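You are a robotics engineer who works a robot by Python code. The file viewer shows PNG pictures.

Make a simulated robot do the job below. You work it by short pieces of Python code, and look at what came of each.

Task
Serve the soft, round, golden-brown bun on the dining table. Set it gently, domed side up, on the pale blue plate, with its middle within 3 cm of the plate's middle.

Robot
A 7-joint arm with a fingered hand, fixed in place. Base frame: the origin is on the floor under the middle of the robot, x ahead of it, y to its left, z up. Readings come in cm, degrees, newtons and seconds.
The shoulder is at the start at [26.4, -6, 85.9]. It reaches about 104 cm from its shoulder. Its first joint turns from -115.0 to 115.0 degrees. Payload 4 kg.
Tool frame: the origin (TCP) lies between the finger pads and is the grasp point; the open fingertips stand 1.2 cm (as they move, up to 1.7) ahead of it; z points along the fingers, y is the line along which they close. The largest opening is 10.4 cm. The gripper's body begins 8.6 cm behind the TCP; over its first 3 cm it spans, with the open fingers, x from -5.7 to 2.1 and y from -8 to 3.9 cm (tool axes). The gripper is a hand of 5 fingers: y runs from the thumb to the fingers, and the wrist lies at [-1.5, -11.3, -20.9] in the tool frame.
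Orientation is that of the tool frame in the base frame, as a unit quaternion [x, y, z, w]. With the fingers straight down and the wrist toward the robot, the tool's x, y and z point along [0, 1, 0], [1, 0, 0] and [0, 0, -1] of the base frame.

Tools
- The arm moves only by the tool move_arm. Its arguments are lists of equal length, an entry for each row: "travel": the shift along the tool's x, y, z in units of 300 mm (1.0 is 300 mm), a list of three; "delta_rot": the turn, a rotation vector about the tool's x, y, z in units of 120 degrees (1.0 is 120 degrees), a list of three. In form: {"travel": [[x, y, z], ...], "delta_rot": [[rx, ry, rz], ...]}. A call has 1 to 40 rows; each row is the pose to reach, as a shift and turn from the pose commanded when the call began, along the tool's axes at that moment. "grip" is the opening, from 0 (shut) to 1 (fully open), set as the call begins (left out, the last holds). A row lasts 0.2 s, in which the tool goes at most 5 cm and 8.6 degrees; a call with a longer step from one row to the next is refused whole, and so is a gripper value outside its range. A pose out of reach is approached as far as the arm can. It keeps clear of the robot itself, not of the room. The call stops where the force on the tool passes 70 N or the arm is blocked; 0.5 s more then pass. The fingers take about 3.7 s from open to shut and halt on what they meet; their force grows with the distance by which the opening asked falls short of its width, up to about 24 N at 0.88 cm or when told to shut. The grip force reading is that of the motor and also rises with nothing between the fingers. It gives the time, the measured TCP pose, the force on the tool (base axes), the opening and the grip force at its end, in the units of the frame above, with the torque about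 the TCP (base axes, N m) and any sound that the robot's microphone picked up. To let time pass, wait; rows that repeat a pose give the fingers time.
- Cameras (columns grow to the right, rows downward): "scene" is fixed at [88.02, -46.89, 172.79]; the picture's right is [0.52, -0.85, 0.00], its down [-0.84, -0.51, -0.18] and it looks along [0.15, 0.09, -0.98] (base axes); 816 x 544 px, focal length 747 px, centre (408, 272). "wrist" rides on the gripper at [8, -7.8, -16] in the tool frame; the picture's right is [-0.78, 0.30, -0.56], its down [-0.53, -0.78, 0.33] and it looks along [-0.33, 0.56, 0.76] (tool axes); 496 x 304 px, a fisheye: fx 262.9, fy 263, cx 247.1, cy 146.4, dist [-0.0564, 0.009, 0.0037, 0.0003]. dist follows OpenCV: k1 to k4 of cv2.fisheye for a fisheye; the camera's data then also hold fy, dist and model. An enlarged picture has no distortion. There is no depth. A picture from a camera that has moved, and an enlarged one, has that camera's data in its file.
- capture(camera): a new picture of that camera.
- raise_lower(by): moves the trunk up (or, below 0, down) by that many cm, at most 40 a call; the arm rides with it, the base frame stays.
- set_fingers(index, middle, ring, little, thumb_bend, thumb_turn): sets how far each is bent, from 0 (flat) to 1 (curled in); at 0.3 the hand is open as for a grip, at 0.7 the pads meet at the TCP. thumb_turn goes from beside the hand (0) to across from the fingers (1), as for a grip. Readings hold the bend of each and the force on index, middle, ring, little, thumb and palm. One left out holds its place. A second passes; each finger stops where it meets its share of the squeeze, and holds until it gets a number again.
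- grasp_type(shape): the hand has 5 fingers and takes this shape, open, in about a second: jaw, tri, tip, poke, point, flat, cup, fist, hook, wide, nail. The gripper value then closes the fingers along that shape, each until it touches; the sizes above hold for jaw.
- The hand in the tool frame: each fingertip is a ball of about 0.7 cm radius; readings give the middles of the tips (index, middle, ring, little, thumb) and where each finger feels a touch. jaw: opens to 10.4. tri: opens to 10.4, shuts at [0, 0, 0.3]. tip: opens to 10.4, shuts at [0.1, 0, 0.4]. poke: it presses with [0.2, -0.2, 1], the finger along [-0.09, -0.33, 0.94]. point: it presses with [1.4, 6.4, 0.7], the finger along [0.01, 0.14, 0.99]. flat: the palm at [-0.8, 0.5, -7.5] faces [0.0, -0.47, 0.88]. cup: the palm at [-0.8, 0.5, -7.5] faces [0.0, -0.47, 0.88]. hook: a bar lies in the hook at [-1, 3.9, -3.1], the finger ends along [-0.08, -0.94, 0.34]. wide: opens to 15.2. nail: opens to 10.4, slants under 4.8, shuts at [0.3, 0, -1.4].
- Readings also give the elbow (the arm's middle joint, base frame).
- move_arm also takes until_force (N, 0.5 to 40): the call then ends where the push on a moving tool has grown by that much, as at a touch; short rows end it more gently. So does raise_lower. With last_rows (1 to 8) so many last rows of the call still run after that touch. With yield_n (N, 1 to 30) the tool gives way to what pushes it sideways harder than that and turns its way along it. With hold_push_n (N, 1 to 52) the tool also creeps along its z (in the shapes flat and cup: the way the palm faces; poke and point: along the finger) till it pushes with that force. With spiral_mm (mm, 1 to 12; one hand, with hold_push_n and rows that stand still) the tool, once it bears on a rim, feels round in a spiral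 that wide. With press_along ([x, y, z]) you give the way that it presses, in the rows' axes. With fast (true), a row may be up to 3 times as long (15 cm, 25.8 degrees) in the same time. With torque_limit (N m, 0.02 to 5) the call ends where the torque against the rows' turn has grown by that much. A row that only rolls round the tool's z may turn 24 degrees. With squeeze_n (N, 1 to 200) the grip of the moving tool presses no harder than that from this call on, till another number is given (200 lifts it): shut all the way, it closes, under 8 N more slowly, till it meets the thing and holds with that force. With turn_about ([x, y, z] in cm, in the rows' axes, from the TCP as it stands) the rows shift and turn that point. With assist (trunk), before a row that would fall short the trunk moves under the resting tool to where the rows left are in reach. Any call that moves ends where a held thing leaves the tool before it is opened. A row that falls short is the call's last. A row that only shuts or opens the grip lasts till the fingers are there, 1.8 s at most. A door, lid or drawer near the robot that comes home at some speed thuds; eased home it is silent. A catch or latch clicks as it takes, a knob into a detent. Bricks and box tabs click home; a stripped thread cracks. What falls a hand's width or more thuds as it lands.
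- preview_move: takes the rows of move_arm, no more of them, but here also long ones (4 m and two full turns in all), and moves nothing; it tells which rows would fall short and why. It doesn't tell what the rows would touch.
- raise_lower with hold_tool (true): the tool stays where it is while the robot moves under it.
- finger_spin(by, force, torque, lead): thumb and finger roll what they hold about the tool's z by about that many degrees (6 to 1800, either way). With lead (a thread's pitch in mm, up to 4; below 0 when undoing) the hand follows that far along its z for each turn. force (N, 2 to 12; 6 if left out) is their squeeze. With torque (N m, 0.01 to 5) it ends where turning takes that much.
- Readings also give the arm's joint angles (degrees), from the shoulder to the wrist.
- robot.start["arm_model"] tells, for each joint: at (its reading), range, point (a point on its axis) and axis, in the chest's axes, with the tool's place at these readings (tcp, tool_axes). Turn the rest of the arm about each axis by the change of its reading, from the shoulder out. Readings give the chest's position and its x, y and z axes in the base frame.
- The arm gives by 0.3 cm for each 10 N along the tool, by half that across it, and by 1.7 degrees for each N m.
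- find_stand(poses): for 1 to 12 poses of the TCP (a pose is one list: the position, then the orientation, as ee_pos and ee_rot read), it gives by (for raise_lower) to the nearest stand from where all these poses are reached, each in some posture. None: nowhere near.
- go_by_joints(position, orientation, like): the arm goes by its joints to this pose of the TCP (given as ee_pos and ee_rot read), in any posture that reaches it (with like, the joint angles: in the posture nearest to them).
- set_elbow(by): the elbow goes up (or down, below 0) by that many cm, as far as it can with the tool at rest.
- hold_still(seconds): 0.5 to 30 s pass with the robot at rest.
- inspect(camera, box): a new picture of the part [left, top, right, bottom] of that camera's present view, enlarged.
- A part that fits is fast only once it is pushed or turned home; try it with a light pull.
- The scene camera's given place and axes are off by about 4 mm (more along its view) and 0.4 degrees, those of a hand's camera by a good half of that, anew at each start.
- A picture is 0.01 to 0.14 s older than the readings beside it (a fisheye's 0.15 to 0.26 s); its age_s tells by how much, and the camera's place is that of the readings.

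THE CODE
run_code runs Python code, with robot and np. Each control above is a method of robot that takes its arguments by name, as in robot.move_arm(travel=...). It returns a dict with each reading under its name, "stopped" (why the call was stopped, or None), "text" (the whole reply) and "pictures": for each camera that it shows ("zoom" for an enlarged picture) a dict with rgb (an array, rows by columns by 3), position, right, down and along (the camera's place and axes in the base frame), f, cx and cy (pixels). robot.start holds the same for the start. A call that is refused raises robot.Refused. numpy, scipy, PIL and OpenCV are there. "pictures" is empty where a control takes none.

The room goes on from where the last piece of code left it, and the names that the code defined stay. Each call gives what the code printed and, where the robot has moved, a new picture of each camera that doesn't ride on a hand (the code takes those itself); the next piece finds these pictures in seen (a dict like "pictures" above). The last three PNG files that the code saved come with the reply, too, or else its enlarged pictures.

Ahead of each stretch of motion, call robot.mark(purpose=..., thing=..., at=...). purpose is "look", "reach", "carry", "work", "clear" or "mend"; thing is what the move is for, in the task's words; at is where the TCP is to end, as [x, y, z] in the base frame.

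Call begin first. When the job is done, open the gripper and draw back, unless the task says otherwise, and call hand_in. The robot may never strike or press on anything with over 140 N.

Request:
begin()

```text
The code runs in /workdir/runs/start0.
clock: 0.0
ee_pos: [73.67, -5.14, 103.66]
ee_rot: [0.707, 0.707, 0.0, 0.001]
force: [0.1, -0.6, -0.8]
ft_torque: [-0.03, -0.01, -0.03]
finger_gap: 10.36
grasp_force: 0.1
shape: jaw
bend: [0.3, 0.3, 0.3, 0.3, 0.3, 0.97]
finger forces: [0.0, 0.0, 0.0, 0.1, 0.1, 0.0]
fingertips: [[0.54, 5.81, 0.29], [-1.12, 5.91, 0.38], [-2.75, 5.87, 0.06], [-4.29, 5.76, -1.93], [0.02, -5.92, 0.15]]
joint angles: [8.6, -8.0, 6.7, 109.8, 2.9, 41.2, -3.2]
elbow: [24.48, -5.27, 128.23]
trunk travel left (down, up): [-39.4, 51.6]
chest position: [26.48, -0.06, 85.71]
chest axes: [[1.0, -0.0002, -0.0009], [0.0002, 1.0, 0.0002], [0.0009, -0.0002, 1.0]]
at 0 s; pictures: scene
```

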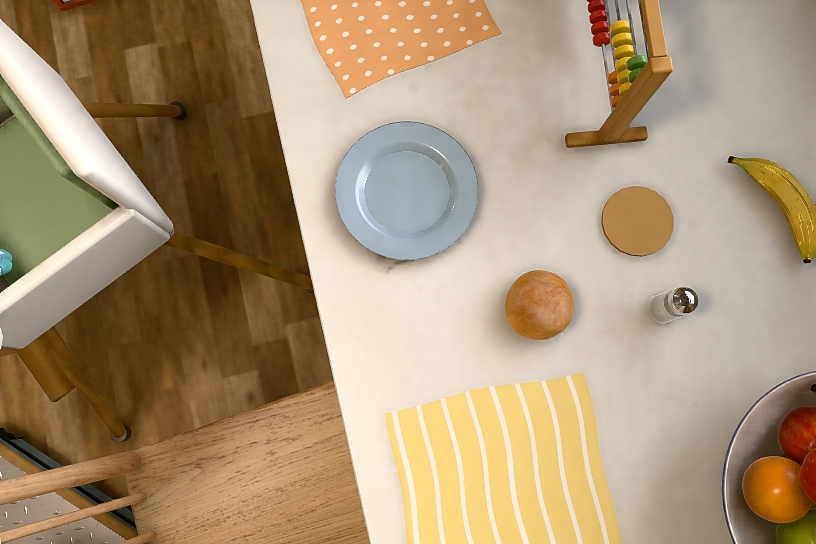

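```python
from PIL import Image
s=robot.start
print({k:v for k,v in s.items() if k not in('pictures','text')})
for k,p in s['pictures'].items(): print(k,{a:b for a,b in p.items() if a!='rgb'})
w=robot.capture(camera='wrist')
p=w['pictures']['wrist']; print({a:b for a,b in p.items() if a!='rgb'})
Image.fromarray(p['rgb']).resize((992,608),Image.LANCZOS).save('w0.png')
z=robot.inspect(camera='scene',box=[480,250,600,360]); zb=z['pictures']['zoom']; Image.fromarray(zb['rgb']).save('zb.png')
print({a:b for a,b in zb.items() if a!='rgb'},zb['rgb'].shape)
z=robot.inspect(camera='scene',box=[320,105,500,285]); zp=z['pictures']['zoom']; Image.fromarray(zp['rgb']).save('zp.png')
print({a:b for a,b in zp.items() if a!='rgb'},zp['rgb'].shape)
```

```text
{'stopped': None, 'clock': 0.0, 'ee_pos': [73.67, -5.14, 103.66], 'ee_rot': [0.707, 0.707, 0.0, 0.001], 'force': [0.1, -0.6, -0.8], 'ft_torque': [-0.03, -0.01, -0.03], 'finger_gap': 10.36, 'grasp_force': 0.1, 'shape': 'jaw', 'bend': [0.3, 0.3, 0.3, 0.3, 0.3, 0.97], 'finger forces': [0.0, 0.0, 0.0, 0.1, 0.1, 0.0], 'fingertips': [[0.54, 5.81, 0.29], [-1.12, 5.91, 0.38], [-2.75, 5.87, 0.06], [-4.29, 5.76, -1.93], [0.02, -5.92, 0.15]], 'joint angles': [8.6, -8.0, 6.7, 109.8, 2.9, 41.2, -3.2], 'elbow': [24.48, -5.27, 128.23], 'trunk travel left (down, up)': [-39.4, 51.6], 'chest position': [26.48, -0.06, 85.71], 'chest axes': [[1.0, -0.0002, -0.0009], [0.0002, 1.0, 0.0002], [0.0009, -0.0002, 1.0]], 'arm_model': {'at': [8.58, -7.98, 6.71, 109.81, 2.89, 41.15, -3.16], 'range': [[-112.0, 112.0], [-18.0, 155.0], [-147.0, 147.0], [2.0, 147.0], [-164.0, 164.0], [-115.0, 115.0], [-172.0, 172.0]], 'point': [[-0.07, -5.98, -9.94], [-0.08, -5.98, 0.06], [-1.84, -5.72, 12.66], [-1.97, -5.22, 42.6], [10.62, -5.62, 44.06], [35.63, -6.55, 38.82], [39.84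, -6.56, 33.23]], 'axis': [[0.0009, -0.0002, -1.0], [0.1492, 0.9888, -0.0001], [-0.1382, 0.0209, 0.9902], [0.0338, 0.9993, -0.0164], [0.9781, -0.0364, -0.2049], [0.0441, 0.9985, 0.033], [0.6026, -0.0002, -0.798]], 'slides': [False, False, False, False, False, False, False], 'tcp': [47.0, -5.06, 17.9], 'tool_axes': [[0.0001, 1.0, -0.0002], [1.0, -0.0001, 0.001], [0.001, -0.0002, -1.0]]}}
scene {'position': array([ 88.02, -46.89, 172.79]), 'right': array([ 0.5227, -0.8525,  0.    ]), 'down': array([-0.8393, -0.5146, -0.1755]), 'along': array([ 0.1496,  0.0917, -0.9845]), 'f': 747.3, 'cx': 408.0, 'cy': 272.0, 'age_s': 0.042}
wrist {'position': array([ 65.9 ,   3.03, 119.53]), 'right': array([ 0.2962, -0.7765,  0.5563]), 'down': array([-0.7778, -0.5342, -0.3315]), 'along': array([ 0.5545, -0.3344, -0.7621]), 'f': 262.9, 'cx': 247.1, 'cy': 146.4, 'fy': 263.0, 'dist': array([-0.0564,  0.009 ,  0.0037,  0.0003]), 'model': 'fisheye', 'age_s': 0.189}
{'position': array([ 65.9 ,   3.03, 119.53]), 'right': array([ 0.2962, -0.7765,  0.5563]), 'down': array([-0.7778, -0.5342, -0.3315]), 'along': array([ 0.5545, -0.3344, -0.7621]), 'f': 262.9, 'cx': 247.1, 'cy': 146.4, 'fy': 263.0, 'dist': array([-0.0564,  0.009 ,  0.0037,  0.0003]), 'model': 'fisheye', 'age_s': 0.189}
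{'position': array([ 88.02, -46.89, 172.79]), 'right': array([ 0.5227, -0.8525,  0.    ]), 'down': array([-0.8393, -0.5146, -0.1755]), 'along': array([ 0.1496,  0.0917, -0.9845]), 'f': 3695.8, 'cx': -244.8, 'cy': 108.8, 'age_s': 0.042} (544, 816, 3)
{'position': array([ 88.02, -46.89, 172.79]), 'right': array([ 0.5227, -0.8525,  0.    ]), 'down': array([-0.8393, -0.5146, -0.1755]), 'along': array([ 0.1496,  0.0917, -0.9845]), 'f': 2258.5, 'cx': 402.0, 'cy': 504.7, 'age_s': 0.042} (544, 816, 3)
at 0 s; pictures: w0.png, zb.png, zp.png
```

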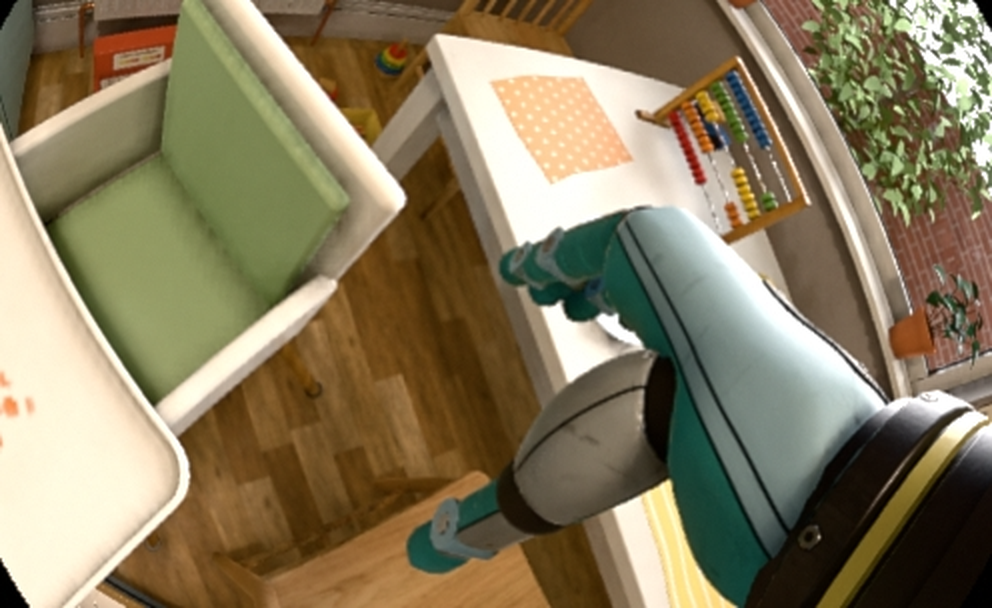

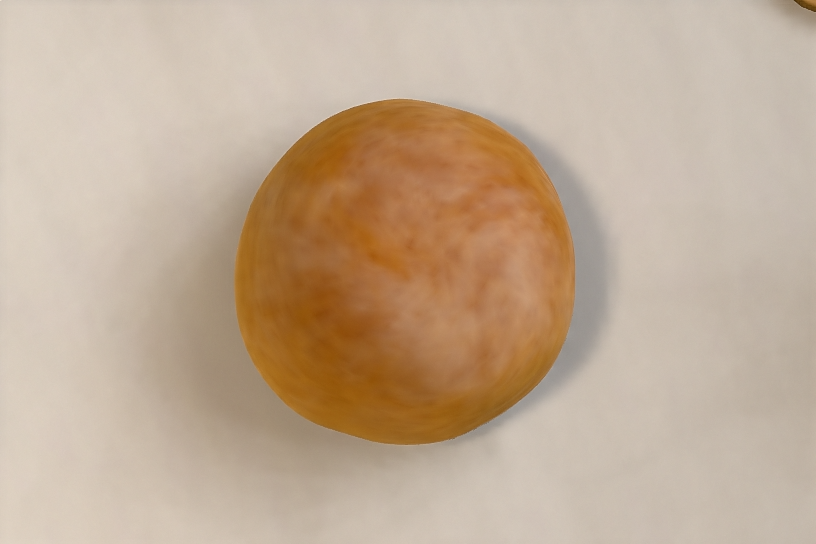

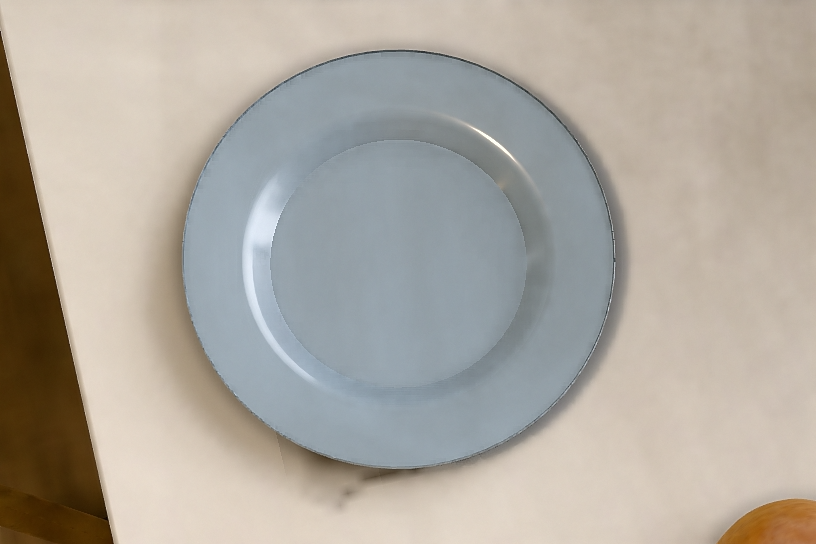

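```python
import cv2
from scipy.spatial.transform import Rotation as R
def ray(p,u,v):
    if p.get('model')=='fisheye':
        K=np.array([[p['f'],0,p['cx']],[0,p['fy'],p['cy']],[0,0,1]])
        x,y=cv2.fisheye.undistortPoints(np.array([[[u,v]]],float),K,np.array(p['dist']))[0,0]
    else: x,y=(u-p['cx'])/p['f'],(v-p['cy'])/p['f']
    d=np.array(p['right'])*x+np.array(p['down'])*y+np.array(p['along'])
    return np.array(p['position'],float),d/np.linalg.norm(d)
def onz(p,u,v,z):
    o,d=ray(p,u,v); return o+d*(z-o[2])/d[2]
def tri(rs):
    A=sum(np.eye(3)-np.outer(d,d) for o,d in rs); b=sum((np.eye(3)-np.outer(d,d))@o for o,d in rs)
    x=np.linalg.solve(A,b); return x,[np.linalg.norm(np.cross(x-o,d)) for o,d in rs]
def proj(p,X):
    X=np.atleast_2d(X)-p['position']; c=np.stack([X@p['right'],X@p['down'],X@p['along']],1)
    if p.get('model')=='fisheye':
        K=np.array([[p['f'],0,p['cx']],[0,p['fy'],p['cy']],[0,0,1]])
        return cv2.fisheye.projectPoints(c[None],np.zeros(3),np.zeros(3),K,np.array(p['dist']))[0][0]
    return np.stack([c[:,0]/c[:,2]*p['f']+p['cx'],c[:,1]/c[:,2]*p['f']+p['cy']],1)
S=s['pictures']['scene']; W0=p
a=robot.inspect(camera='wrist',box=[230,20,350,110])['pictures']['zoom']; Image.fromarray(a['rgb']).save('a.png')
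b=robot.inspect(camera='scene',box=[290,0,520,120])['pictures']['zoom']; Image.fromarray(b['rgb']).save('b.png')
c=robot.inspect(camera='wrist',box=[200,130,400,304])['pictures']['zoom']; Image.fromarray(c['rgb']).save('c.png')
print(tri([ray(S,346,97.5),ray(W0,276,91)]),tri([ray(S,501,34),ray(W0,316.5,80)]))
```

```text
(array([118.81977073, -18.12942477,  75.83538515]), [np.float64(0.34602795715987167), np.float64(0.34602795715988016)]) (array([138.20822661, -31.5352836 ,  75.43430031]), [np.float64(0.42064137689062847), np.float64(0.4206413768906162)])
at 0 s; pictures: a.png, b.png, c.png
```

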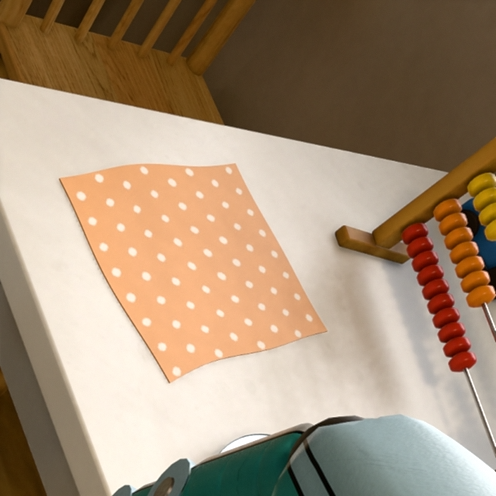

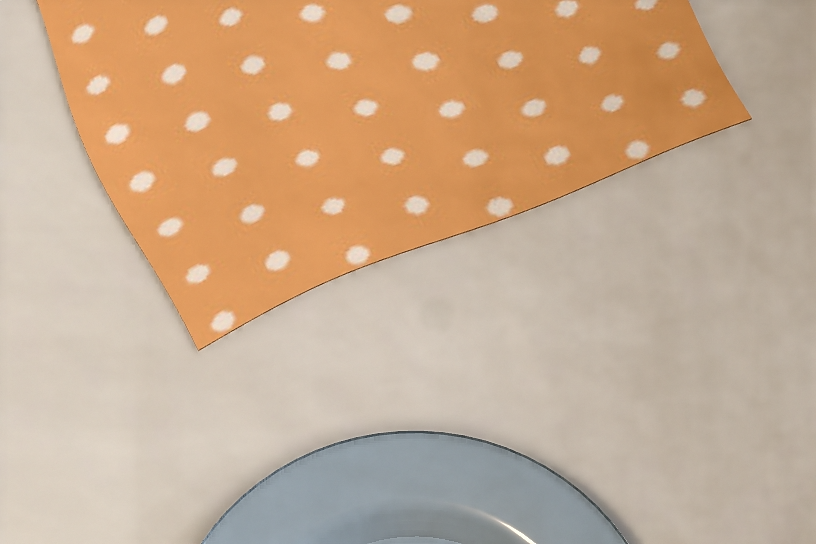

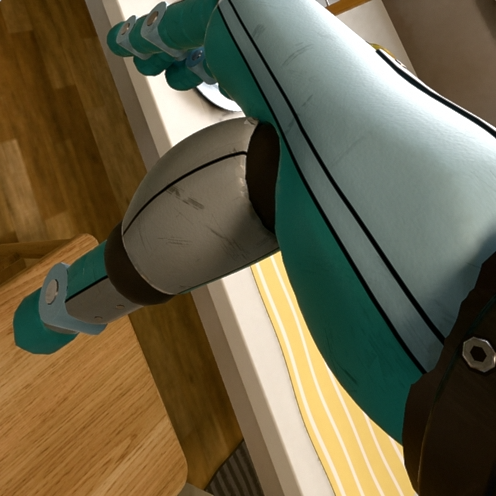

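```python
for pa,pb in [((169,382.5),(198.5,350)),((327,331),(751,119)),((176.5,371),(222,321)),((218.5,353),(357,254)),((261,345),(499,206)),((298,333),(637,149))]:
    print(tri([ray(a,*pa),ray(b,*pb)]))
for zt in (74,75,76):
    print(zt,'bun',onz(zb,405,272,zt+2.2),np.linalg.norm(onz(zb,236,272,zt+2)-onz(zb,575,272,zt+2)),np.linalg.norm(onz(zb,405,99,zt+2)-onz(zb,405,444,zt+2)))
    print('plate',onz(zp,399,259,zt+2),onz(zp,399,263,zt+.6),np.linalg.norm(onz(zp,182,259,zt+2)-onz(zp,616,259,zt+2)),np.linalg.norm(onz(zp,271,259,zt+.5)-onz(zp,527,259,zt+.5)))
print('shaker',onz(S,665,308,75),onz(S,683,301,83))
print('coaster',onz(S,638,221,75))
print('abacus',onz(S,568,140,75),onz(S,646,133,75),onz(S,660,65,95))
print('edge',onz(S,250,0,75),onz(S,369,543,75))
print('chair', tri([ray(S,173,231),ray(W0,202,98)]), tri([ray(S,125,208),ray(W0,166,141)]))
Image.fromarray(S['rgb']).resize((1632,1088),Image.LANCZOS).save('s.png')
```

```text
(array([118.65467895, -18.24478597,  75.5776077 ]), [np.float64(0.4817596999996932), np.float64(0.48175969999969914)])
(array([138.14399527, -31.69055109,  75.59757066]), [np.float64(0.5293432036906406), np.float64(0.5293432036906355)])
(array([120.08383392, -18.44204759,  75.71677569]), [np.float64(0.49916522025878696), np.float64(0.4991652202587961)])
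(array([125.17293253, -21.46459596,  75.68341281]), [np.float64(0.528176444699781), np.float64(0.5281764446997949)])
(array([129.77763619, -25.15237068,  75.66543629]), [np.float64(0.5412245409299881), np.float64(0.541224540929992)])
(array([134.6588336 , -28.52869396,  75.69455011]), [np.float64(0.528103332789782), np.float64(0.5281033327897895)])
74 bun [107.92107208 -54.76627528  76.2       ] 8.947352341017105 9.182709503760748
plate [112.10324896 -31.97005733  76.        ] [112.29259477 -31.85178962  74.6       ] 19.265632148578387 11.540173673401075
75 bun [107.71503551 -54.68473189  77.2       ] 8.854911465502934 9.087837001397263
plate [111.85442936 -32.12420489  77.        ] [112.0453945  -32.00494381  75.6       ] 19.066586460505455 11.42276423527512
76 bun [107.50899895 -54.60318851  78.2       ] 8.762470589988755 8.992964499033786
plate [111.60560976 -32.27835246  78.        ] [111.79819423 -32.15809801  76.6       ] 18.867540772432537 11.305354797149148
shaker [116.47465473 -69.17383017  75.        ] [116.042637  -68.8080614  83.       ]
coaster [124.99857331 -60.52081738  75.        ]
abacus [130.04483422 -46.88250536  75.        ] [136.5300944  -55.52876497  75.        ] [134.42912364 -51.31460407  95.        ]
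edge [124.62106969   1.89174025  75.        ] [ 71.03584405 -51.59445426  75.        ]
chair (array([93.6825105 , -5.50054202, 80.48135347]), [np.float64(5.066880336504727), np.float64(5.0668803365047355)]) (array([90.00714338, -0.28344074, 73.29273228]), [np.float64(0.5942533738446382), np.float64(0.5942533738446395)])
at 0 s; pictures: s.png
```

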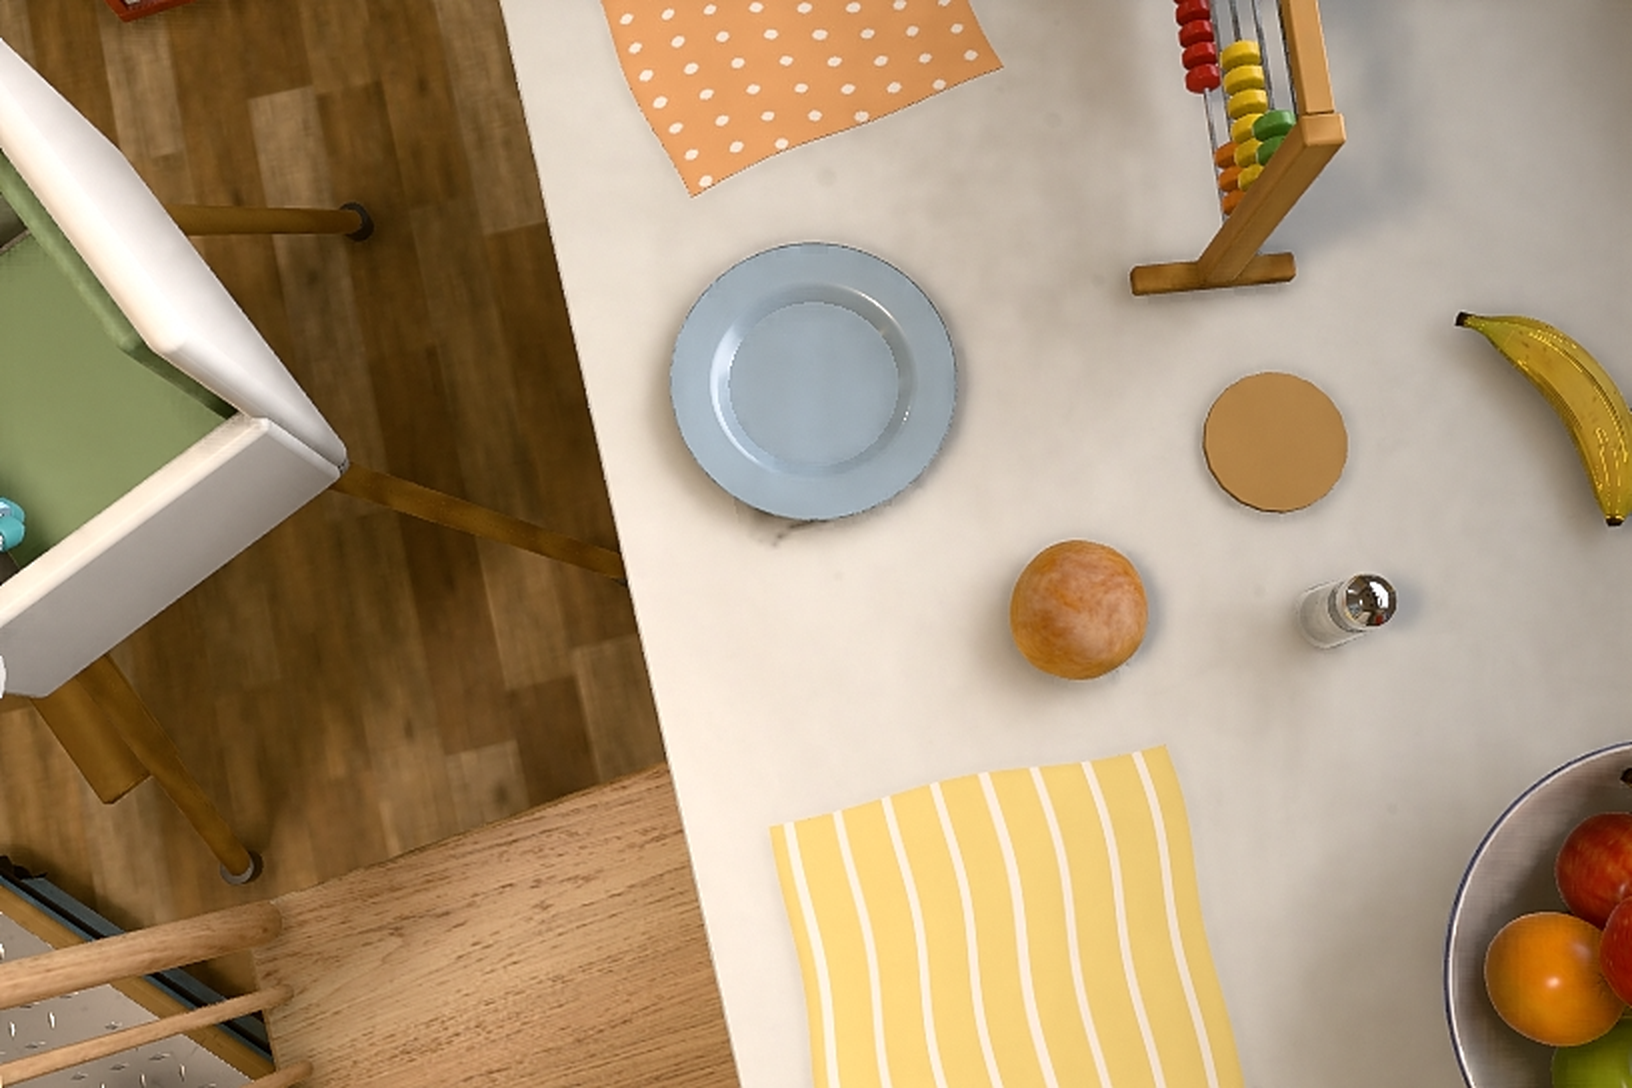

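```python
R0=R.from_matrix(np.array([[0,1,0],[1,0,0],[0,0,-1]]).T)
def ori(yaw,tilt,roll=0):
    # tilt>0: fingers point outward
    return R.from_euler('z',yaw,degrees=True)*R.from_euler('y',-tilt,degrees=True)*R.from_euler('x',roll,degrees=True)*R0
for yaw in(-45,-31,-15):
  for t in (0,5,10,15,20):
    q=list(ori(yaw,t).as_quat())
    r=robot.find_stand(poses=[[107.7,-54.7,77.5]+q])
    print(yaw,t,r['text'])
```

```text
-45 0 by: None
-45 5 by: None
-45 10 by: None
-45 15 by: None
-45 20 by: None
-31 0 by: None
-31 5 by: None
-31 10 by: None
-31 15 by: None
-31 20 by: None
-15 0 by: None
-15 5 by: None
-15 10 by: None
-15 15 by: None
-15 20 by: None
at 0 s; pictures: scene
```

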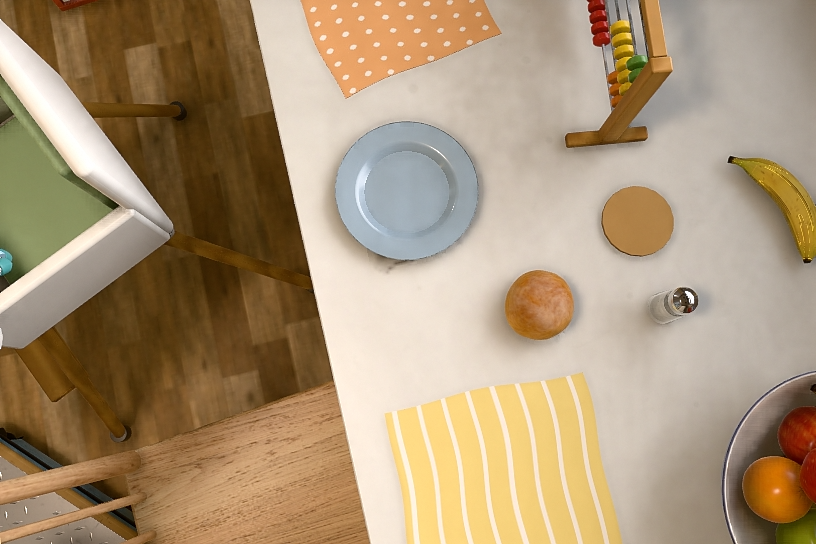

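```python
print(ori(-31,20).as_matrix())
for yaw in(-60,-45,-31,-15,0):
  for t in (20,25,30,35,40,50,60):
    q=list(ori(yaw,t).as_quat())
    r=robot.find_stand(poses=[[107.7,-54.7,77.5]+q])
    wr=np.array([107.7,-54.7,77.5])+ori(yaw,t).apply([-1.5,-11.3,-20.9])
    print(yaw,t,r['text'],wr.round(1),np.linalg.norm((wr-[26.4,-6,85.9])[:2]).round(1))
cur_p=np.array(s['ee_pos']);cur_R=R.from_quat(s['ee_rot'])
def rows(P,Rs,p0,R0_):
    return dict(travel=[list(R0_.inv().apply(np.array(p)-p0)/30) for p in P],delta_rot=[list((R0_.inv()*r).as_rotvec(degrees=True)/120) for r in Rs])
for t in (0,10,15,20,25,30):
    print(t,robot.preview_move(**rows([[100,-50,95],[107.7,-54.7,77.5]],[ori(-31,t)]*2,cur_p,cur_R))['text'])
```

```text
[[ 0.51503807  0.80547379  0.29316848]
 [ 0.8571673  -0.48397748 -0.1761534 ]
 [ 0.          0.34202014 -0.93969262]]
-60 20 by: None [ 97.5 -40.1  93.3] 78.9
-60 25 by: None [ 96.9 -38.9  91.7] 77.8
-60 30 by: None [ 96.3 -37.9  89.9] 76.8
-60 35 by: -10.0 [ 95.8 -37.1  88.1] 76.0
-60 40 by: -10.0 [ 95.4 -36.3  86.2] 75.3
-60 50 by: -10.0 [ 94.8 -35.3  82.3] 74.4
-60 60 by: -10.0 [ 94.5 -34.9  78.2] 74.0
-45 20 by: None [ 94.1 -43.2  93.3] 77.2
-45 25 by: 0.0 [ 93.2 -42.3  91.7] 76.0
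-45 30 by: 0.0 [ 92.3 -41.5  89.9] 74.9
-45 35 by: 0.0 [ 91.6 -40.7  88.1] 73.9
-45 40 by: -10.0 [ 91.  -40.1  86.2] 73.1
-45 50 by: -10.0 [ 90.2 -39.3  82.3] 72.0
-45 60 by: -10.0 [ 89.8 -39.   78.2] 71.5
-31 20 by: None [ 91.7 -46.8  93.3] 77.0
-31 25 by: 0.0 [ 90.6 -46.2  91.7] 75.7
-31 30 by: 0.0 [ 89.6 -45.6  89.9] 74.5
-31 35 by: 0.0 [ 88.7 -45.   88.1] 73.5
-31 40 by: -10.0 [ 88.  -44.6  86.2] 72.7
-31 50 by: -10.0 [ 87.  -44.   82.3] 71.5
-31 60 by: -10.0 [ 86.6 -43.8  78.2] 71.0
-15 20 by: None [ 90.2 -51.6  93.3] 78.4
-15 25 by: None [ 88.9 -51.2  91.7] 77.1
-15 30 by: 0.0 [ 87.8 -50.9  89.9] 76.0
-15 35 by: 0.0 [ 86.8 -50.7  88.1] 75.1
-15 40 by: -10.0 [ 86.  -50.4  86.2] 74.3
-15 50 by: -10.0 [ 84.8 -50.1  82.3] 73.2
-15 60 by: -10.0 [ 84.4 -50.   78.2] 72.8
0 20 by: None [ 89.9 -56.2  93.3] 81.0
0 25 by: None [ 88.6 -56.2  91.7] 80.0
0 30 by: None [ 87.5 -56.2  89.9] 79.0
0 35 by: None [ 86.5 -56.2  88.1] 78.3
0 40 by: None [ 85.6 -56.2  86.2] 77.6
0 50 by: -10.0 [ 84.4 -56.2  82.3] 76.7
0 60 by: -10.0 [ 84.  -56.2  78.2] 76.4
0 would fall short: row 2 (row 2: the arm is stretched; short by 14.8 cm and 0.0 degrees; no clear posture reaches the last pose from here; it does with the tool turned by [-15.0, -26.0, 0.0] degrees about the base axes; with assist the robot looks for a place from which the rows are in reach)
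fingertips at the last pose, as now bent (base frame): [[112.7, -57.1, 77.1], [112.0, -58.6, 77.0], [111.1, -60.0, 77.4], [110.1, -61.2, 79.3], [102.4, -51.6, 77.2]]
10 every row is in reach
fingertips at the last pose, as now bent (base frame): [[112.7, -57.1, 78.1], [111.9, -58.6, 78.0], [111.0, -60.0, 78.4], [109.8, -61.0, 80.3], [102.5, -51.6, 76.2]]
15 every row is in reach
fingertips at the last pose, as now bent (base frame): [[112.6, -57.0, 78.6], [111.9, -58.5, 78.6], [110.9, -59.9, 78.9], [109.6, -60.9, 80.7], [102.6, -51.7, 75.7]]
20 every row is in reach
fingertips at the last pose, as now bent (base frame): [[112.5, -57.0, 79.1], [111.8, -58.5, 79.1], [110.8, -59.9, 79.4], [109.3, -60.7, 81.2], [102.8, -51.8, 75.2]]
25 every row is in reach
fingertips at the last pose, as now bent (base frame): [[112.4, -56.9, 79.6], [111.6, -58.4, 79.5], [110.6, -59.8, 79.9], [109.0, -60.5, 81.6], [103.0, -51.9, 74.8]]
30 every row is in reach
fingertips at the last pose, as now bent (base frame): [[112.2, -56.8, 80.1], [111.5, -58.3, 80.0], [110.4, -59.6, 80.4], [108.7, -60.3, 81.9], [103.2, -52.0, 74.3]]
at 0 s; pictures: scene
```

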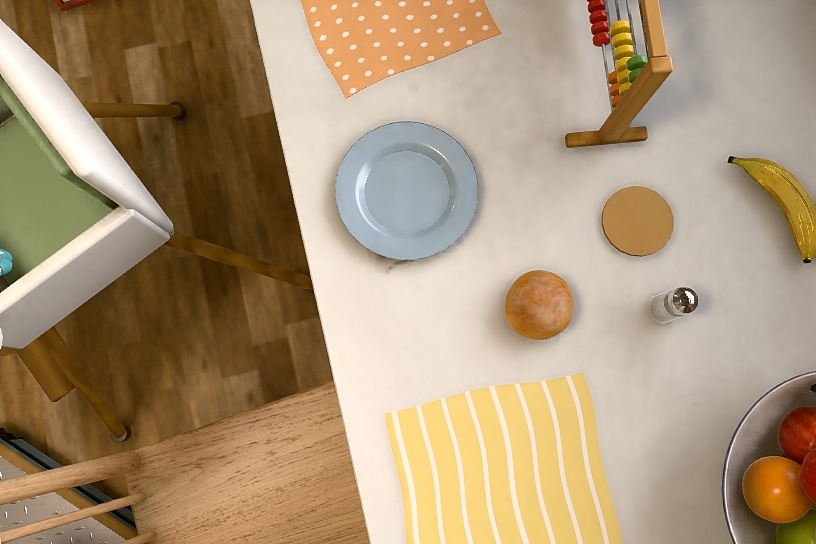

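```python
c1=robot.inspect(camera='scene',box=[0,400,216,544])['pictures']['zoom']; Image.fromarray(c1['rgb']).save('c1.png')
c2=robot.inspect(camera='wrist',box=[200,0,320,60])['pictures']['zoom']; Image.fromarray(c2['rgb']).resize((992,992),Image.LANCZOS).save('c2.png')
c3=robot.inspect(camera='wrist',box=[60,200,260,304])['pictures']['zoom']; Image.fromarray(c3['rgb']).resize((992,992),Image.LANCZOS).save('c3.png')
print('highchair top',tri([ray(S,85,174),ray(W0,201,98)]))
for z in (43,45,47): print(onz(S,137,460,z),onz(S,143,497,z),onz(S,153,537,z),onz(S,332,382,z))
```

```text
highchair top (array([90.9943312 , -0.62581928, 88.53582163]), [np.float64(0.028732499625475704), np.float64(0.028732499625456764)])
[ 56.33797371 -12.64731411  43.        ] [ 51.92915299 -16.97837635  43.        ] [ 47.54992368 -22.07670486  43.        ] [ 84.53861379 -33.70313143  43.        ]
[ 56.82617814 -13.17497704  45.        ] [ 52.48529517 -17.43929974  45.        ] [ 48.17354763 -22.45906553  45.        ] [ 84.59226024 -33.90633458  45.        ]
[ 57.31438257 -13.70263997  47.        ] [ 53.04143736 -17.90022314  47.        ] [ 48.79717158 -22.84142619  47.        ] [ 84.64590669 -34.10953773  47.        ]
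at 0 s; pictures: c1.png, c2.png, c3.png
```

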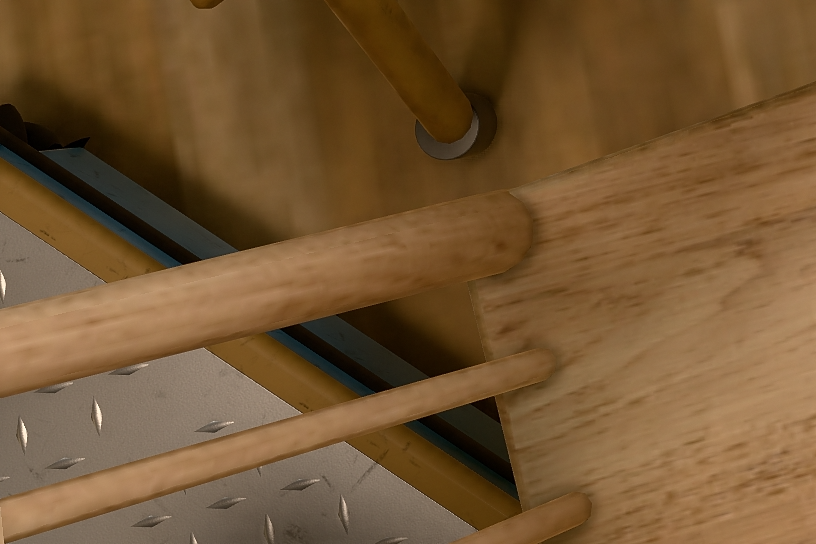

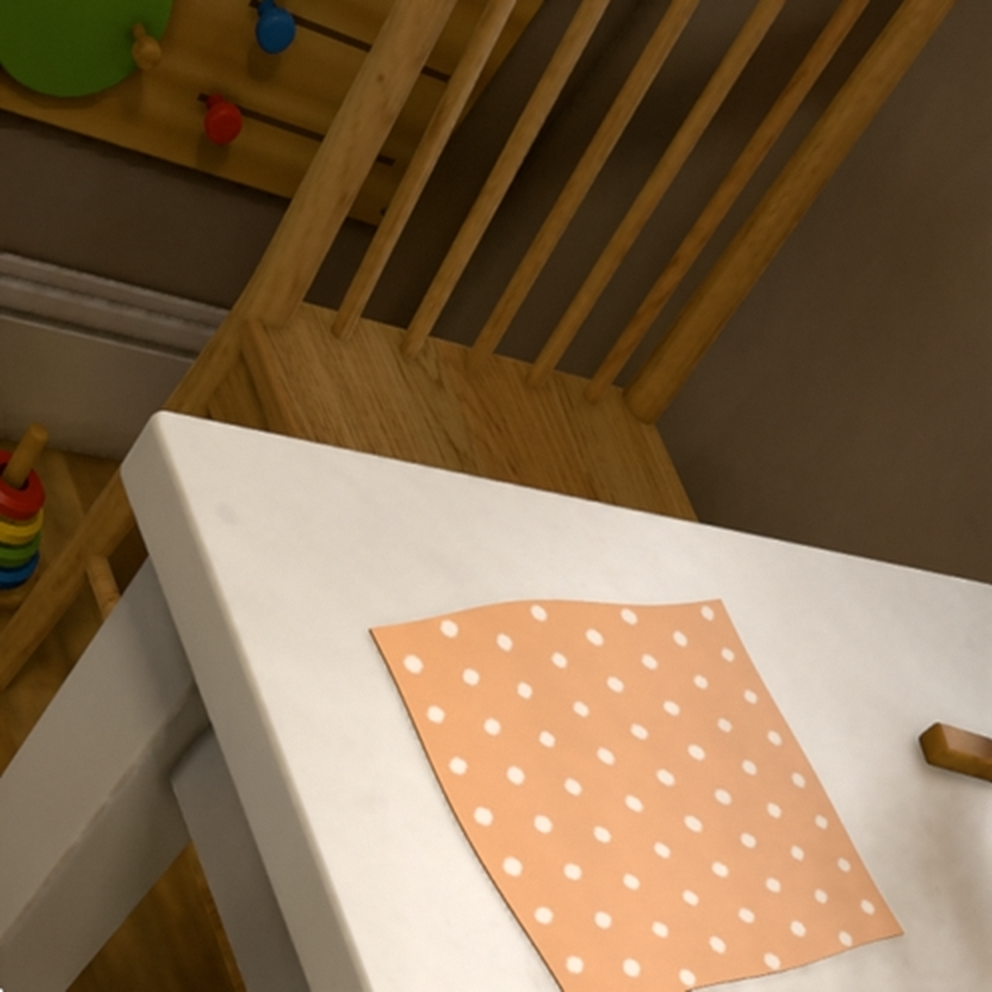

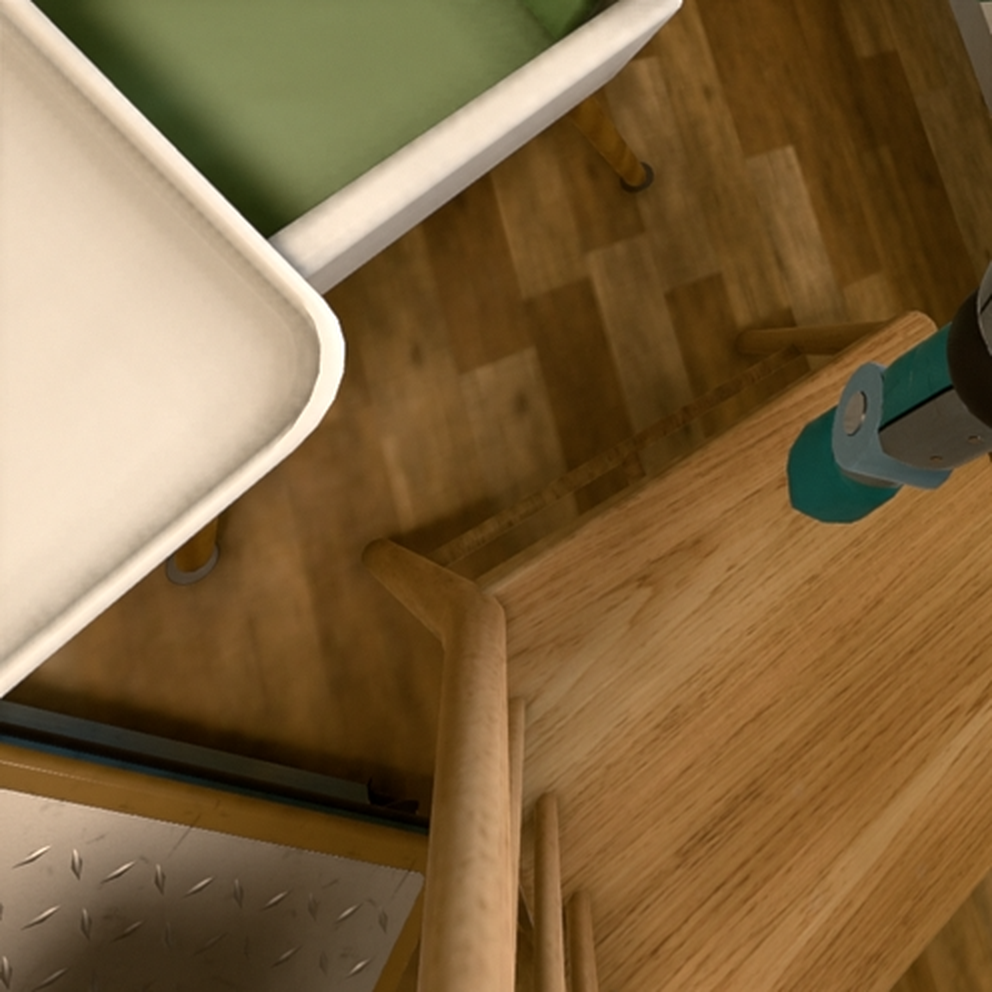

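```python
def plane(p,a_,b_):
    o,d1=ray(p,*a_);_,d2=ray(p,*b_);n=np.cross(d1,d2);return o,n/np.linalg.norm(n)
o2,n2=plane(c3,(474/2,640/2),(467/2,985/2))
for uv in [(495,233),(250,292),(0,353)]:
    o,d=ray(c1,*uv); print(o+d*((o2-o)@n2)/(d@n2))
c4=robot.inspect(camera='wrist',box=[20,270,220,304])['pictures']['zoom']; Image.fromarray(c4['rgb']).resize((992,992),Image.LANCZOS).save('c4.png')
c5=robot.inspect(camera='wrist',box=[200,0,340,24])['pictures']['zoom']; Image.fromarray(c5['rgb']).resize((992,992),Image.LANCZOS).save('c5.png')
```

```text
[ 56.49165225 -12.925209    46.62306152]
[ 54.64966811 -11.41368211  65.1139641 ]
[ 53.24169828 -10.28903225  79.03078978]
at 0 s; pictures: c4.png, c5.png
```

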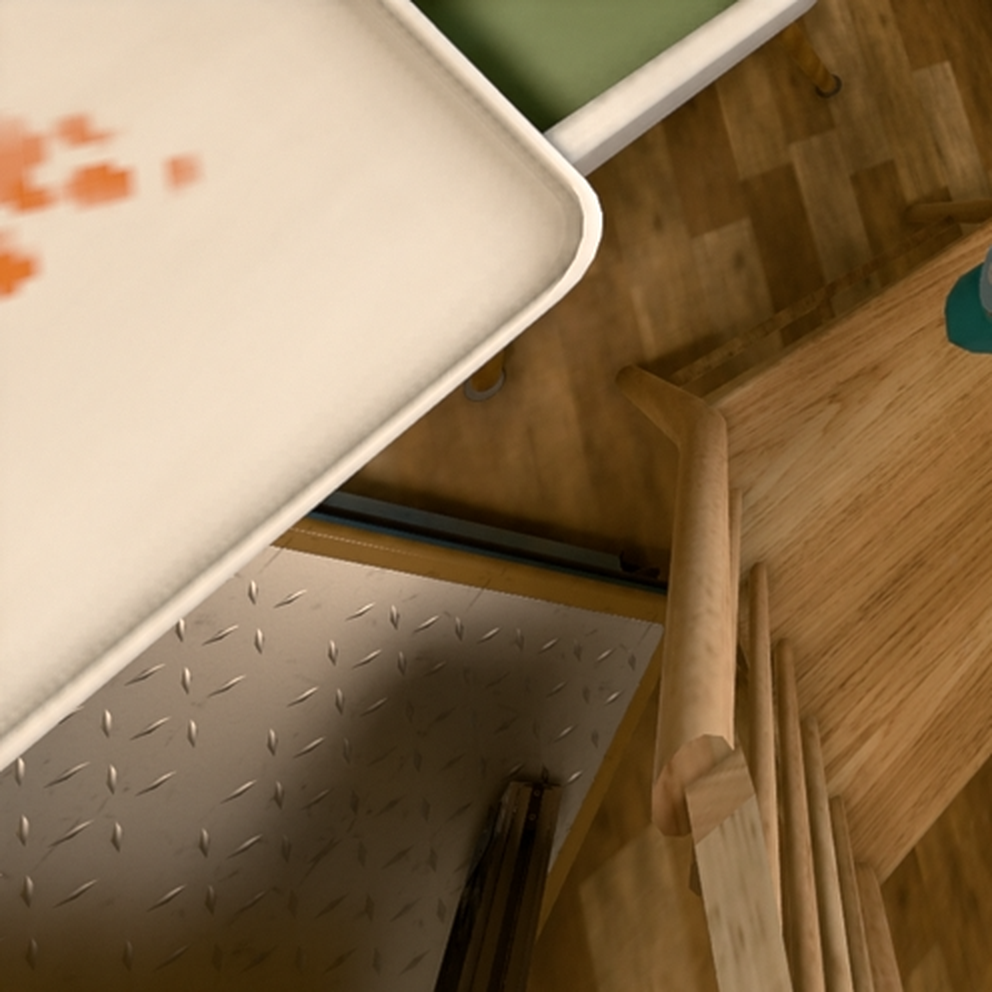

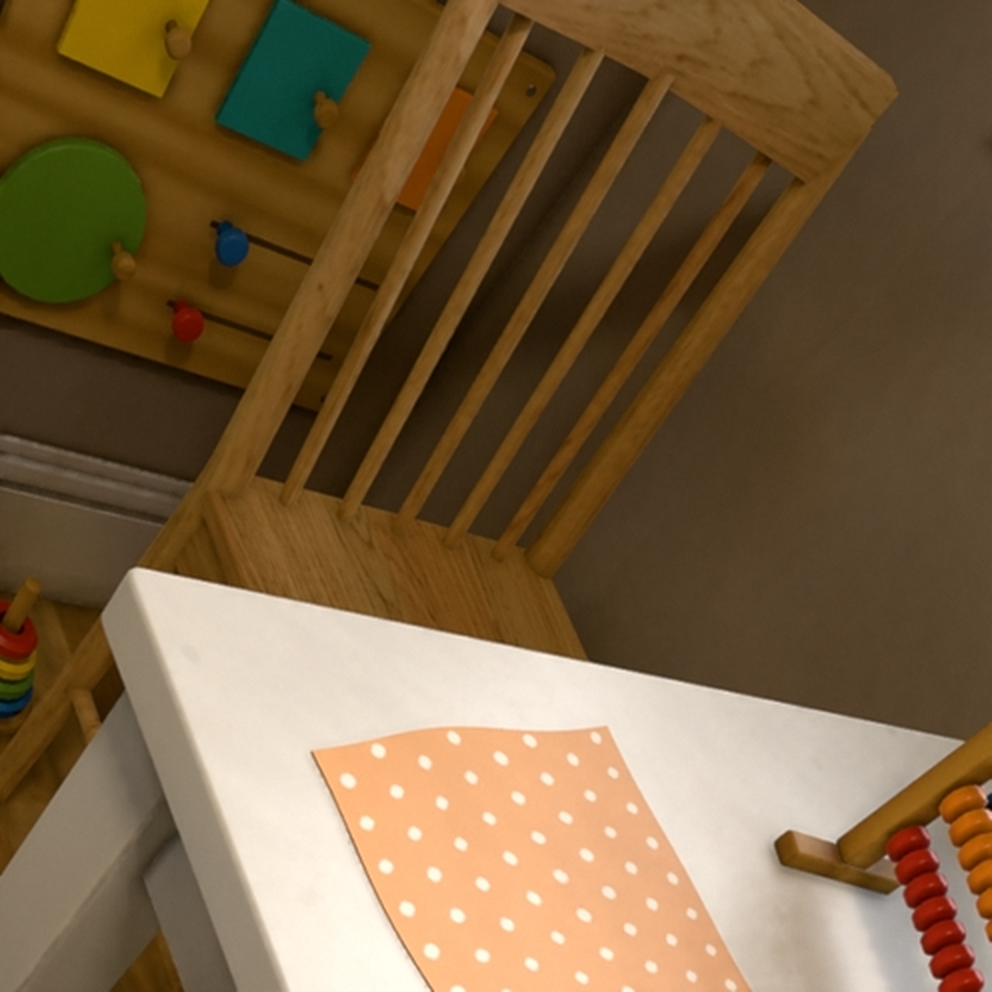

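```python
A_=np.array([56.49,-12.93,46.62]);B_=np.array([53.24,-10.29,79.03]);d=(B_-A_)/np.linalg.norm(B_-A_)
print(tri([(A_,d),ray(c4,695/2,785/2)]))
for z in (88,90,92): print(onz(c4,725/2,820/2,z),onz(c4,745/2,990/2,z))
# probe: farthest reach vs height
Rq=ori(-31,15);u=np.array([np.cos(np.radians(-31)),np.sin(np.radians(-31)),0])
for wz in (86,95,105,115,125,135):
    out=[]
    for dist in (70,73,75,76,77,78,79):
        wr=np.array([26.4,-6,wz])+u*dist
        P=wr-Rq.apply([-1.5,-11.3,-20.9])
        out.append((dist,robot.find_stand(poses=[list(P)+list(Rq.as_quat())])['by']))
    print(wz,out)
```

```text
(array([52.52715533, -9.70967335, 86.12349752]), [np.float64(0.0029209156569112112), np.float64(0.002920915656907747)])
[ 52.61715292 -10.41455201  88.        ] [ 49.29756199 -13.10921418  88.        ]
[53.45970586 -9.56174186 90.        ] [ 50.35068207 -12.08547716  90.        ]
[54.3022588  -8.70893171 92.        ] [ 51.40380215 -11.06174013  92.        ]
86 [(70, -10.0), (73, -10.0), (75, -10.0), (76, -10.0), (77, -10.0), (78, None), (79, None)]
95 [(70, 0.0), (73, 0.0), (75, 0.0), (76, None), (77, None), (78, None), (79, None)]
105 [(70, 0.0), (73, 0.0), (75, None), (76, None), (77, None), (78, None), (79, None)]
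115 [(70, 10.0), (73, None), (75, None), (76, None), (77, None), (78, None), (79, None)]
125 [(70, 20.0), (73, None), (75, None), (76, None), (77, None), (78, None), (79, None)]
135 [(70, None), (73, None), (75, None), (76, None), (77, None), (78, None), (79, None)]
at 0 s; pictures: scene
```

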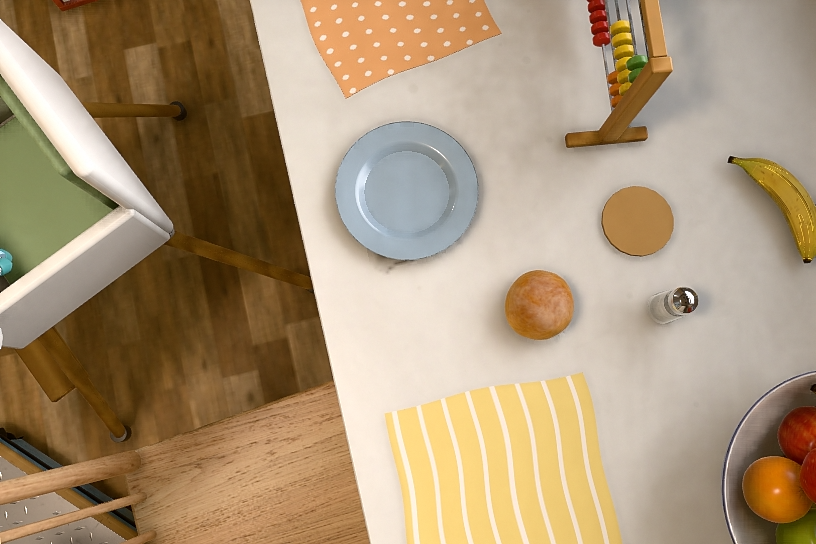

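```python
def ori2(yaw,t,phi):
    return R.from_euler('z',yaw,degrees=True)*R.from_euler('y',-t,degrees=True)*R.from_euler('x',phi,degrees=True)*R0
WR=np.array([-1.5,-11.3,-20.9])
print(ori2(0,10,25).apply(WR), ori2(-65,10,25).apply(WR))
def show(r):
    print({k:r[k] for k in r if k not in('pictures','text','chest axes')})
robot.mark(purpose='reach',thing='the bun',at=[107.7,-54.7,77.8])
r=robot.raise_lower(by=10,hold_tool=True); show(r)
r=robot.grasp_type(shape='wide'); show(r)
cur_p=np.array(r['ee_pos']);cur_R=R.from_quat(r['ee_rot'])
sh=np.array(r['chest position'])+[-0.08,-5.98,0.06]
for yaw,t,phi in [(-65,10,25),(-60,10,20),(-60,12,22),(-55,12,20),(-70,8,30),(-36,15,0),(-36,20,0)]:
    Rg=ori2(yaw,t,phi);G=np.array([107.7,-54.7,77.8])
    print(yaw,t,phi,np.linalg.norm(G+Rg.apply(WR)-sh).round(1),robot.preview_move(**rows([G+[-2,2,10],G],[Rg]*2,cur_p,cur_R))['text'])
```

```text
[-14.30746201 -10.19218335  16.06754273] [-15.28384986   8.65956142  16.06754273]
{'stopped': None, 'clock': 2.1, 'ee_pos': [73.5, -4.98, 103.57], 'ee_rot': [0.707, 0.707, -0.001, 0.0], 'force': [0.7, -0.1, 0.8], 'ft_torque': [0.0, 0.01, 0.02], 'finger_gap': 10.36, 'grasp_force': 0.0, 'shape': 'jaw', 'bend': [0.3, 0.3, 0.3, 0.3, 0.3, 0.97], 'finger forces': [0.0, 0.0, 0.0, 0.0, 0.1, 0.0], 'fingertips': [[0.54, 5.81, 0.29], [-1.12, 5.91, 0.38], [-2.75, 5.87, 0.06], [-4.29, 5.76, -1.93], [0.02, -5.92, 0.15]], 'joint angles': [7.8, -2.2, 6.7, 119.6, 1.9, 25.7, -2.4], 'elbow': [26.91, -5.65, 138.19], 'trunk travel left (down, up)': [-49.4, 41.6], 'chest position': [24.75, 0.06, 95.76]}
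{'stopped': None, 'clock': 3.0, 'ee_pos': [73.63, -4.99, 103.63], 'ee_rot': [0.707, 0.707, -0.001, 0.0], 'force': [0.4, -0.6, 0.8], 'ft_torque': [0.02, 0.0, -0.01], 'finger_gap': 14.91, 'grasp_force': 0.1, 'shape': 'wide', 'bend': [0.15, 0.17, 0.16, 0.05, 0.0, 1.0], 'finger forces': [0.1, 0.0, 0.1, 0.1, 0.0, 0.0], 'fingertips': [[0.69, 8.16, -1.37], [-1.16, 8.15, -1.08], [-2.81, 7.92, -1.31], [-4.34, 7.43, -3.31], [0.06, -8.29, -1.45]], 'joint angles': [7.7, -2.3, 6.7, 119.6, 1.9, 25.7, -2.4], 'elbow': [26.91, -5.65, 138.19], 'trunk travel left (down, up)': [-49.4, 41.6], 'chest position': [24.75, 0.06, 95.76]}
-65 10 25 78.8 every row is in reach
fingertips at the last pose, as now bent (base frame): [[110.9, -61.9, 80.7], [109.6, -62.5, 79.8], [108.1, -63.1, 79.2], [105.7, -63.5, 80.2], [103.6, -47.4, 77.7]]
-60 10 20 79.5 every row is in reach
fingertips at the last pose, as now bent (base frame): [[111.6, -61.5, 80.7], [110.3, -62.3, 79.9], [108.8, -63.0, 79.5], [106.5, -63.5, 80.7], [103.0, -47.7, 77.8]]
-60 12 22 78.8 every row is in reach
fingertips at the last pose, as now bent (base frame): [[111.5, -61.4, 81.0], [110.2, -62.2, 80.1], [108.8, -63.0, 79.6], [106.4, -63.4, 80.8], [103.0, -47.7, 77.4]]
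-55 12 20 79.1 every row is in reach
fingertips at the last pose, as now bent (base frame): [[112.1, -61.0, 81.0], [110.9, -61.9, 80.2], [109.5, -62.8, 79.8], [107.2, -63.4, 80.9], [102.5, -48.1, 77.5]]
-70 8 30 78.4 every row is in reach
fingertips at the last pose, as now bent (base frame): [[110.2, -62.2, 80.4], [108.9, -62.8, 79.4], [107.4, -63.2, 78.7], [104.9, -63.4, 79.5], [104.1, -47.1, 78.0]]
-36 15 0 79.9 every row is in reach
fingertips at the last pose, as now bent (base frame): [[114.1, -58.7, 81.2], [113.0, -60.1, 81.0], [111.8, -61.3, 81.2], [110.1, -62.0, 83.0], [100.9, -49.7, 77.1]]
-36 20 0 78.5 every row is in reach
fingertips at the last pose, as now bent (base frame): [[113.8, -58.5, 81.9], [112.8, -59.9, 81.7], [111.6, -61.1, 81.8], [109.7, -61.7, 83.5], [100.9, -49.8, 76.3]]
at 3 s; pictures: scene
```

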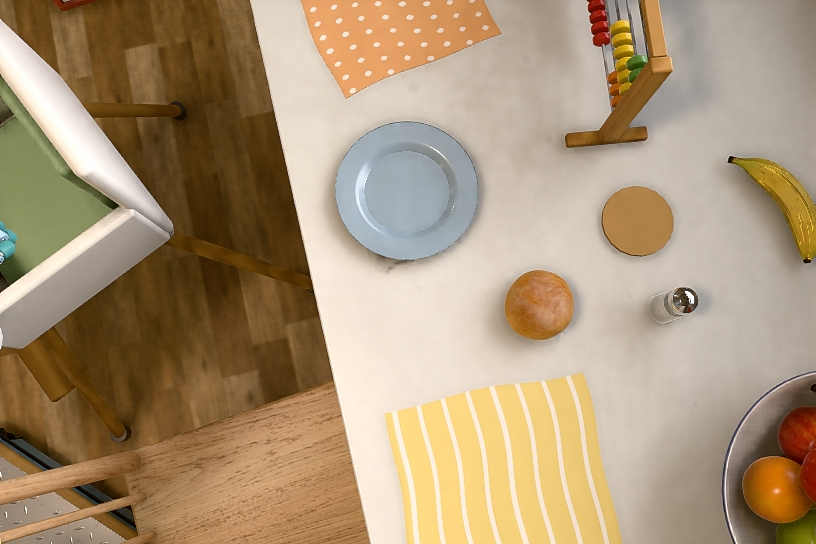

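```python
from scipy.spatial.transform import Slerp
W1=robot.capture(camera='wrist')['pictures']['wrist']
def camat(P,Rr):
    Rs=R.from_quat(s['ee_rot']);D=Rr*Rs.inv();c=dict(W0)
    c['position']=np.array(P)+D.apply(W0['position']-np.array(s['ee_pos']))
    for k in('right','down','along'):c[k]=D.apply(W0[k])
    return c
Rg=ori2(-65,10,25)
PRE=np.array([105.5,-52.5,88.5])
sl=Slerp([0,1],R.concatenate([cur_R,Rg]))
im=cv2.resize(W1['rgb'],None,fx=2,fy=2).copy()
for f in (0.5,0.6,0.7,0.8,0.9,1):
    P=cur_p+(PRE-cur_p)*f
    for g in (f,1):
        c=camat(P,sl(g)); uv=proj(c,np.array([[107.7,-54.7,77.8],[111.9,-32.1,76]]))
        print(f,g,P.round(1),c['position'].round(1),uv.round().tolist())
        cv2.circle(im,tuple(int(x) for x in uv[0]*2),6,(255,0,0) if g==1 else (0,0,255),2)
Image.fromarray(im).save('w.png')
```

```text
0.5 0.5 [ 89.6 -28.7  96.1] [ 83.5 -19.1 111.9] [[293.0, 140.0], [181.0, 122.0]]
0.5 1 [ 89.6 -28.7  96.1] [ 85.6 -18.7 112.3] [[241.0, 110.0], [138.0, 157.0]]
0.6 0.6 [ 92.8 -33.5  94.6] [ 87.1 -23.7 110.4] [[276.0, 142.0], [150.0, 138.0]]
0.6 1 [ 92.8 -33.5  94.6] [ 88.8 -23.5 110.8] [[239.0, 123.0], [124.0, 178.0]]
0.7 0.7 [ 95.9 -38.2  93. ] [ 90.7 -28.3 109. ] [[259.0, 149.0], [118.0, 163.0]]
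0.7 1 [ 95.9 -38.2  93. ] [ 92.  -28.2 109.3] [[236.0, 139.0], [109.0, 203.0]]
0.8 0.8 [ 99.1 -43.   91.5] [ 94.3 -33.  107.5] [[244.0, 163.0], [89.0, 200.0]]
0.8 1 [ 99.1 -43.   91.5] [ 95.2 -33.  107.8] [[232.0, 160.0], [92.0, 233.0]]
0.9 0.9 [102.3 -47.7  90. ] [ 98.  -37.7 106.1] [[231.0, 186.0], [67.0, 249.0]]
0.9 1 [102.3 -47.7  90. ] [ 98.4 -37.7 106.2] [[228.0, 185.0], [74.0, 268.0]]
1 1 [105.5 -52.5  88.5] [101.6 -42.5 104.7] [[222.0, 219.0], [56.0, 308.0]]
1 1 [105.5 -52.5  88.5] [101.6 -42.5 104.7] [[222.0, 219.0], [56.0, 308.0]]
at 3 s; pictures: w.png
```

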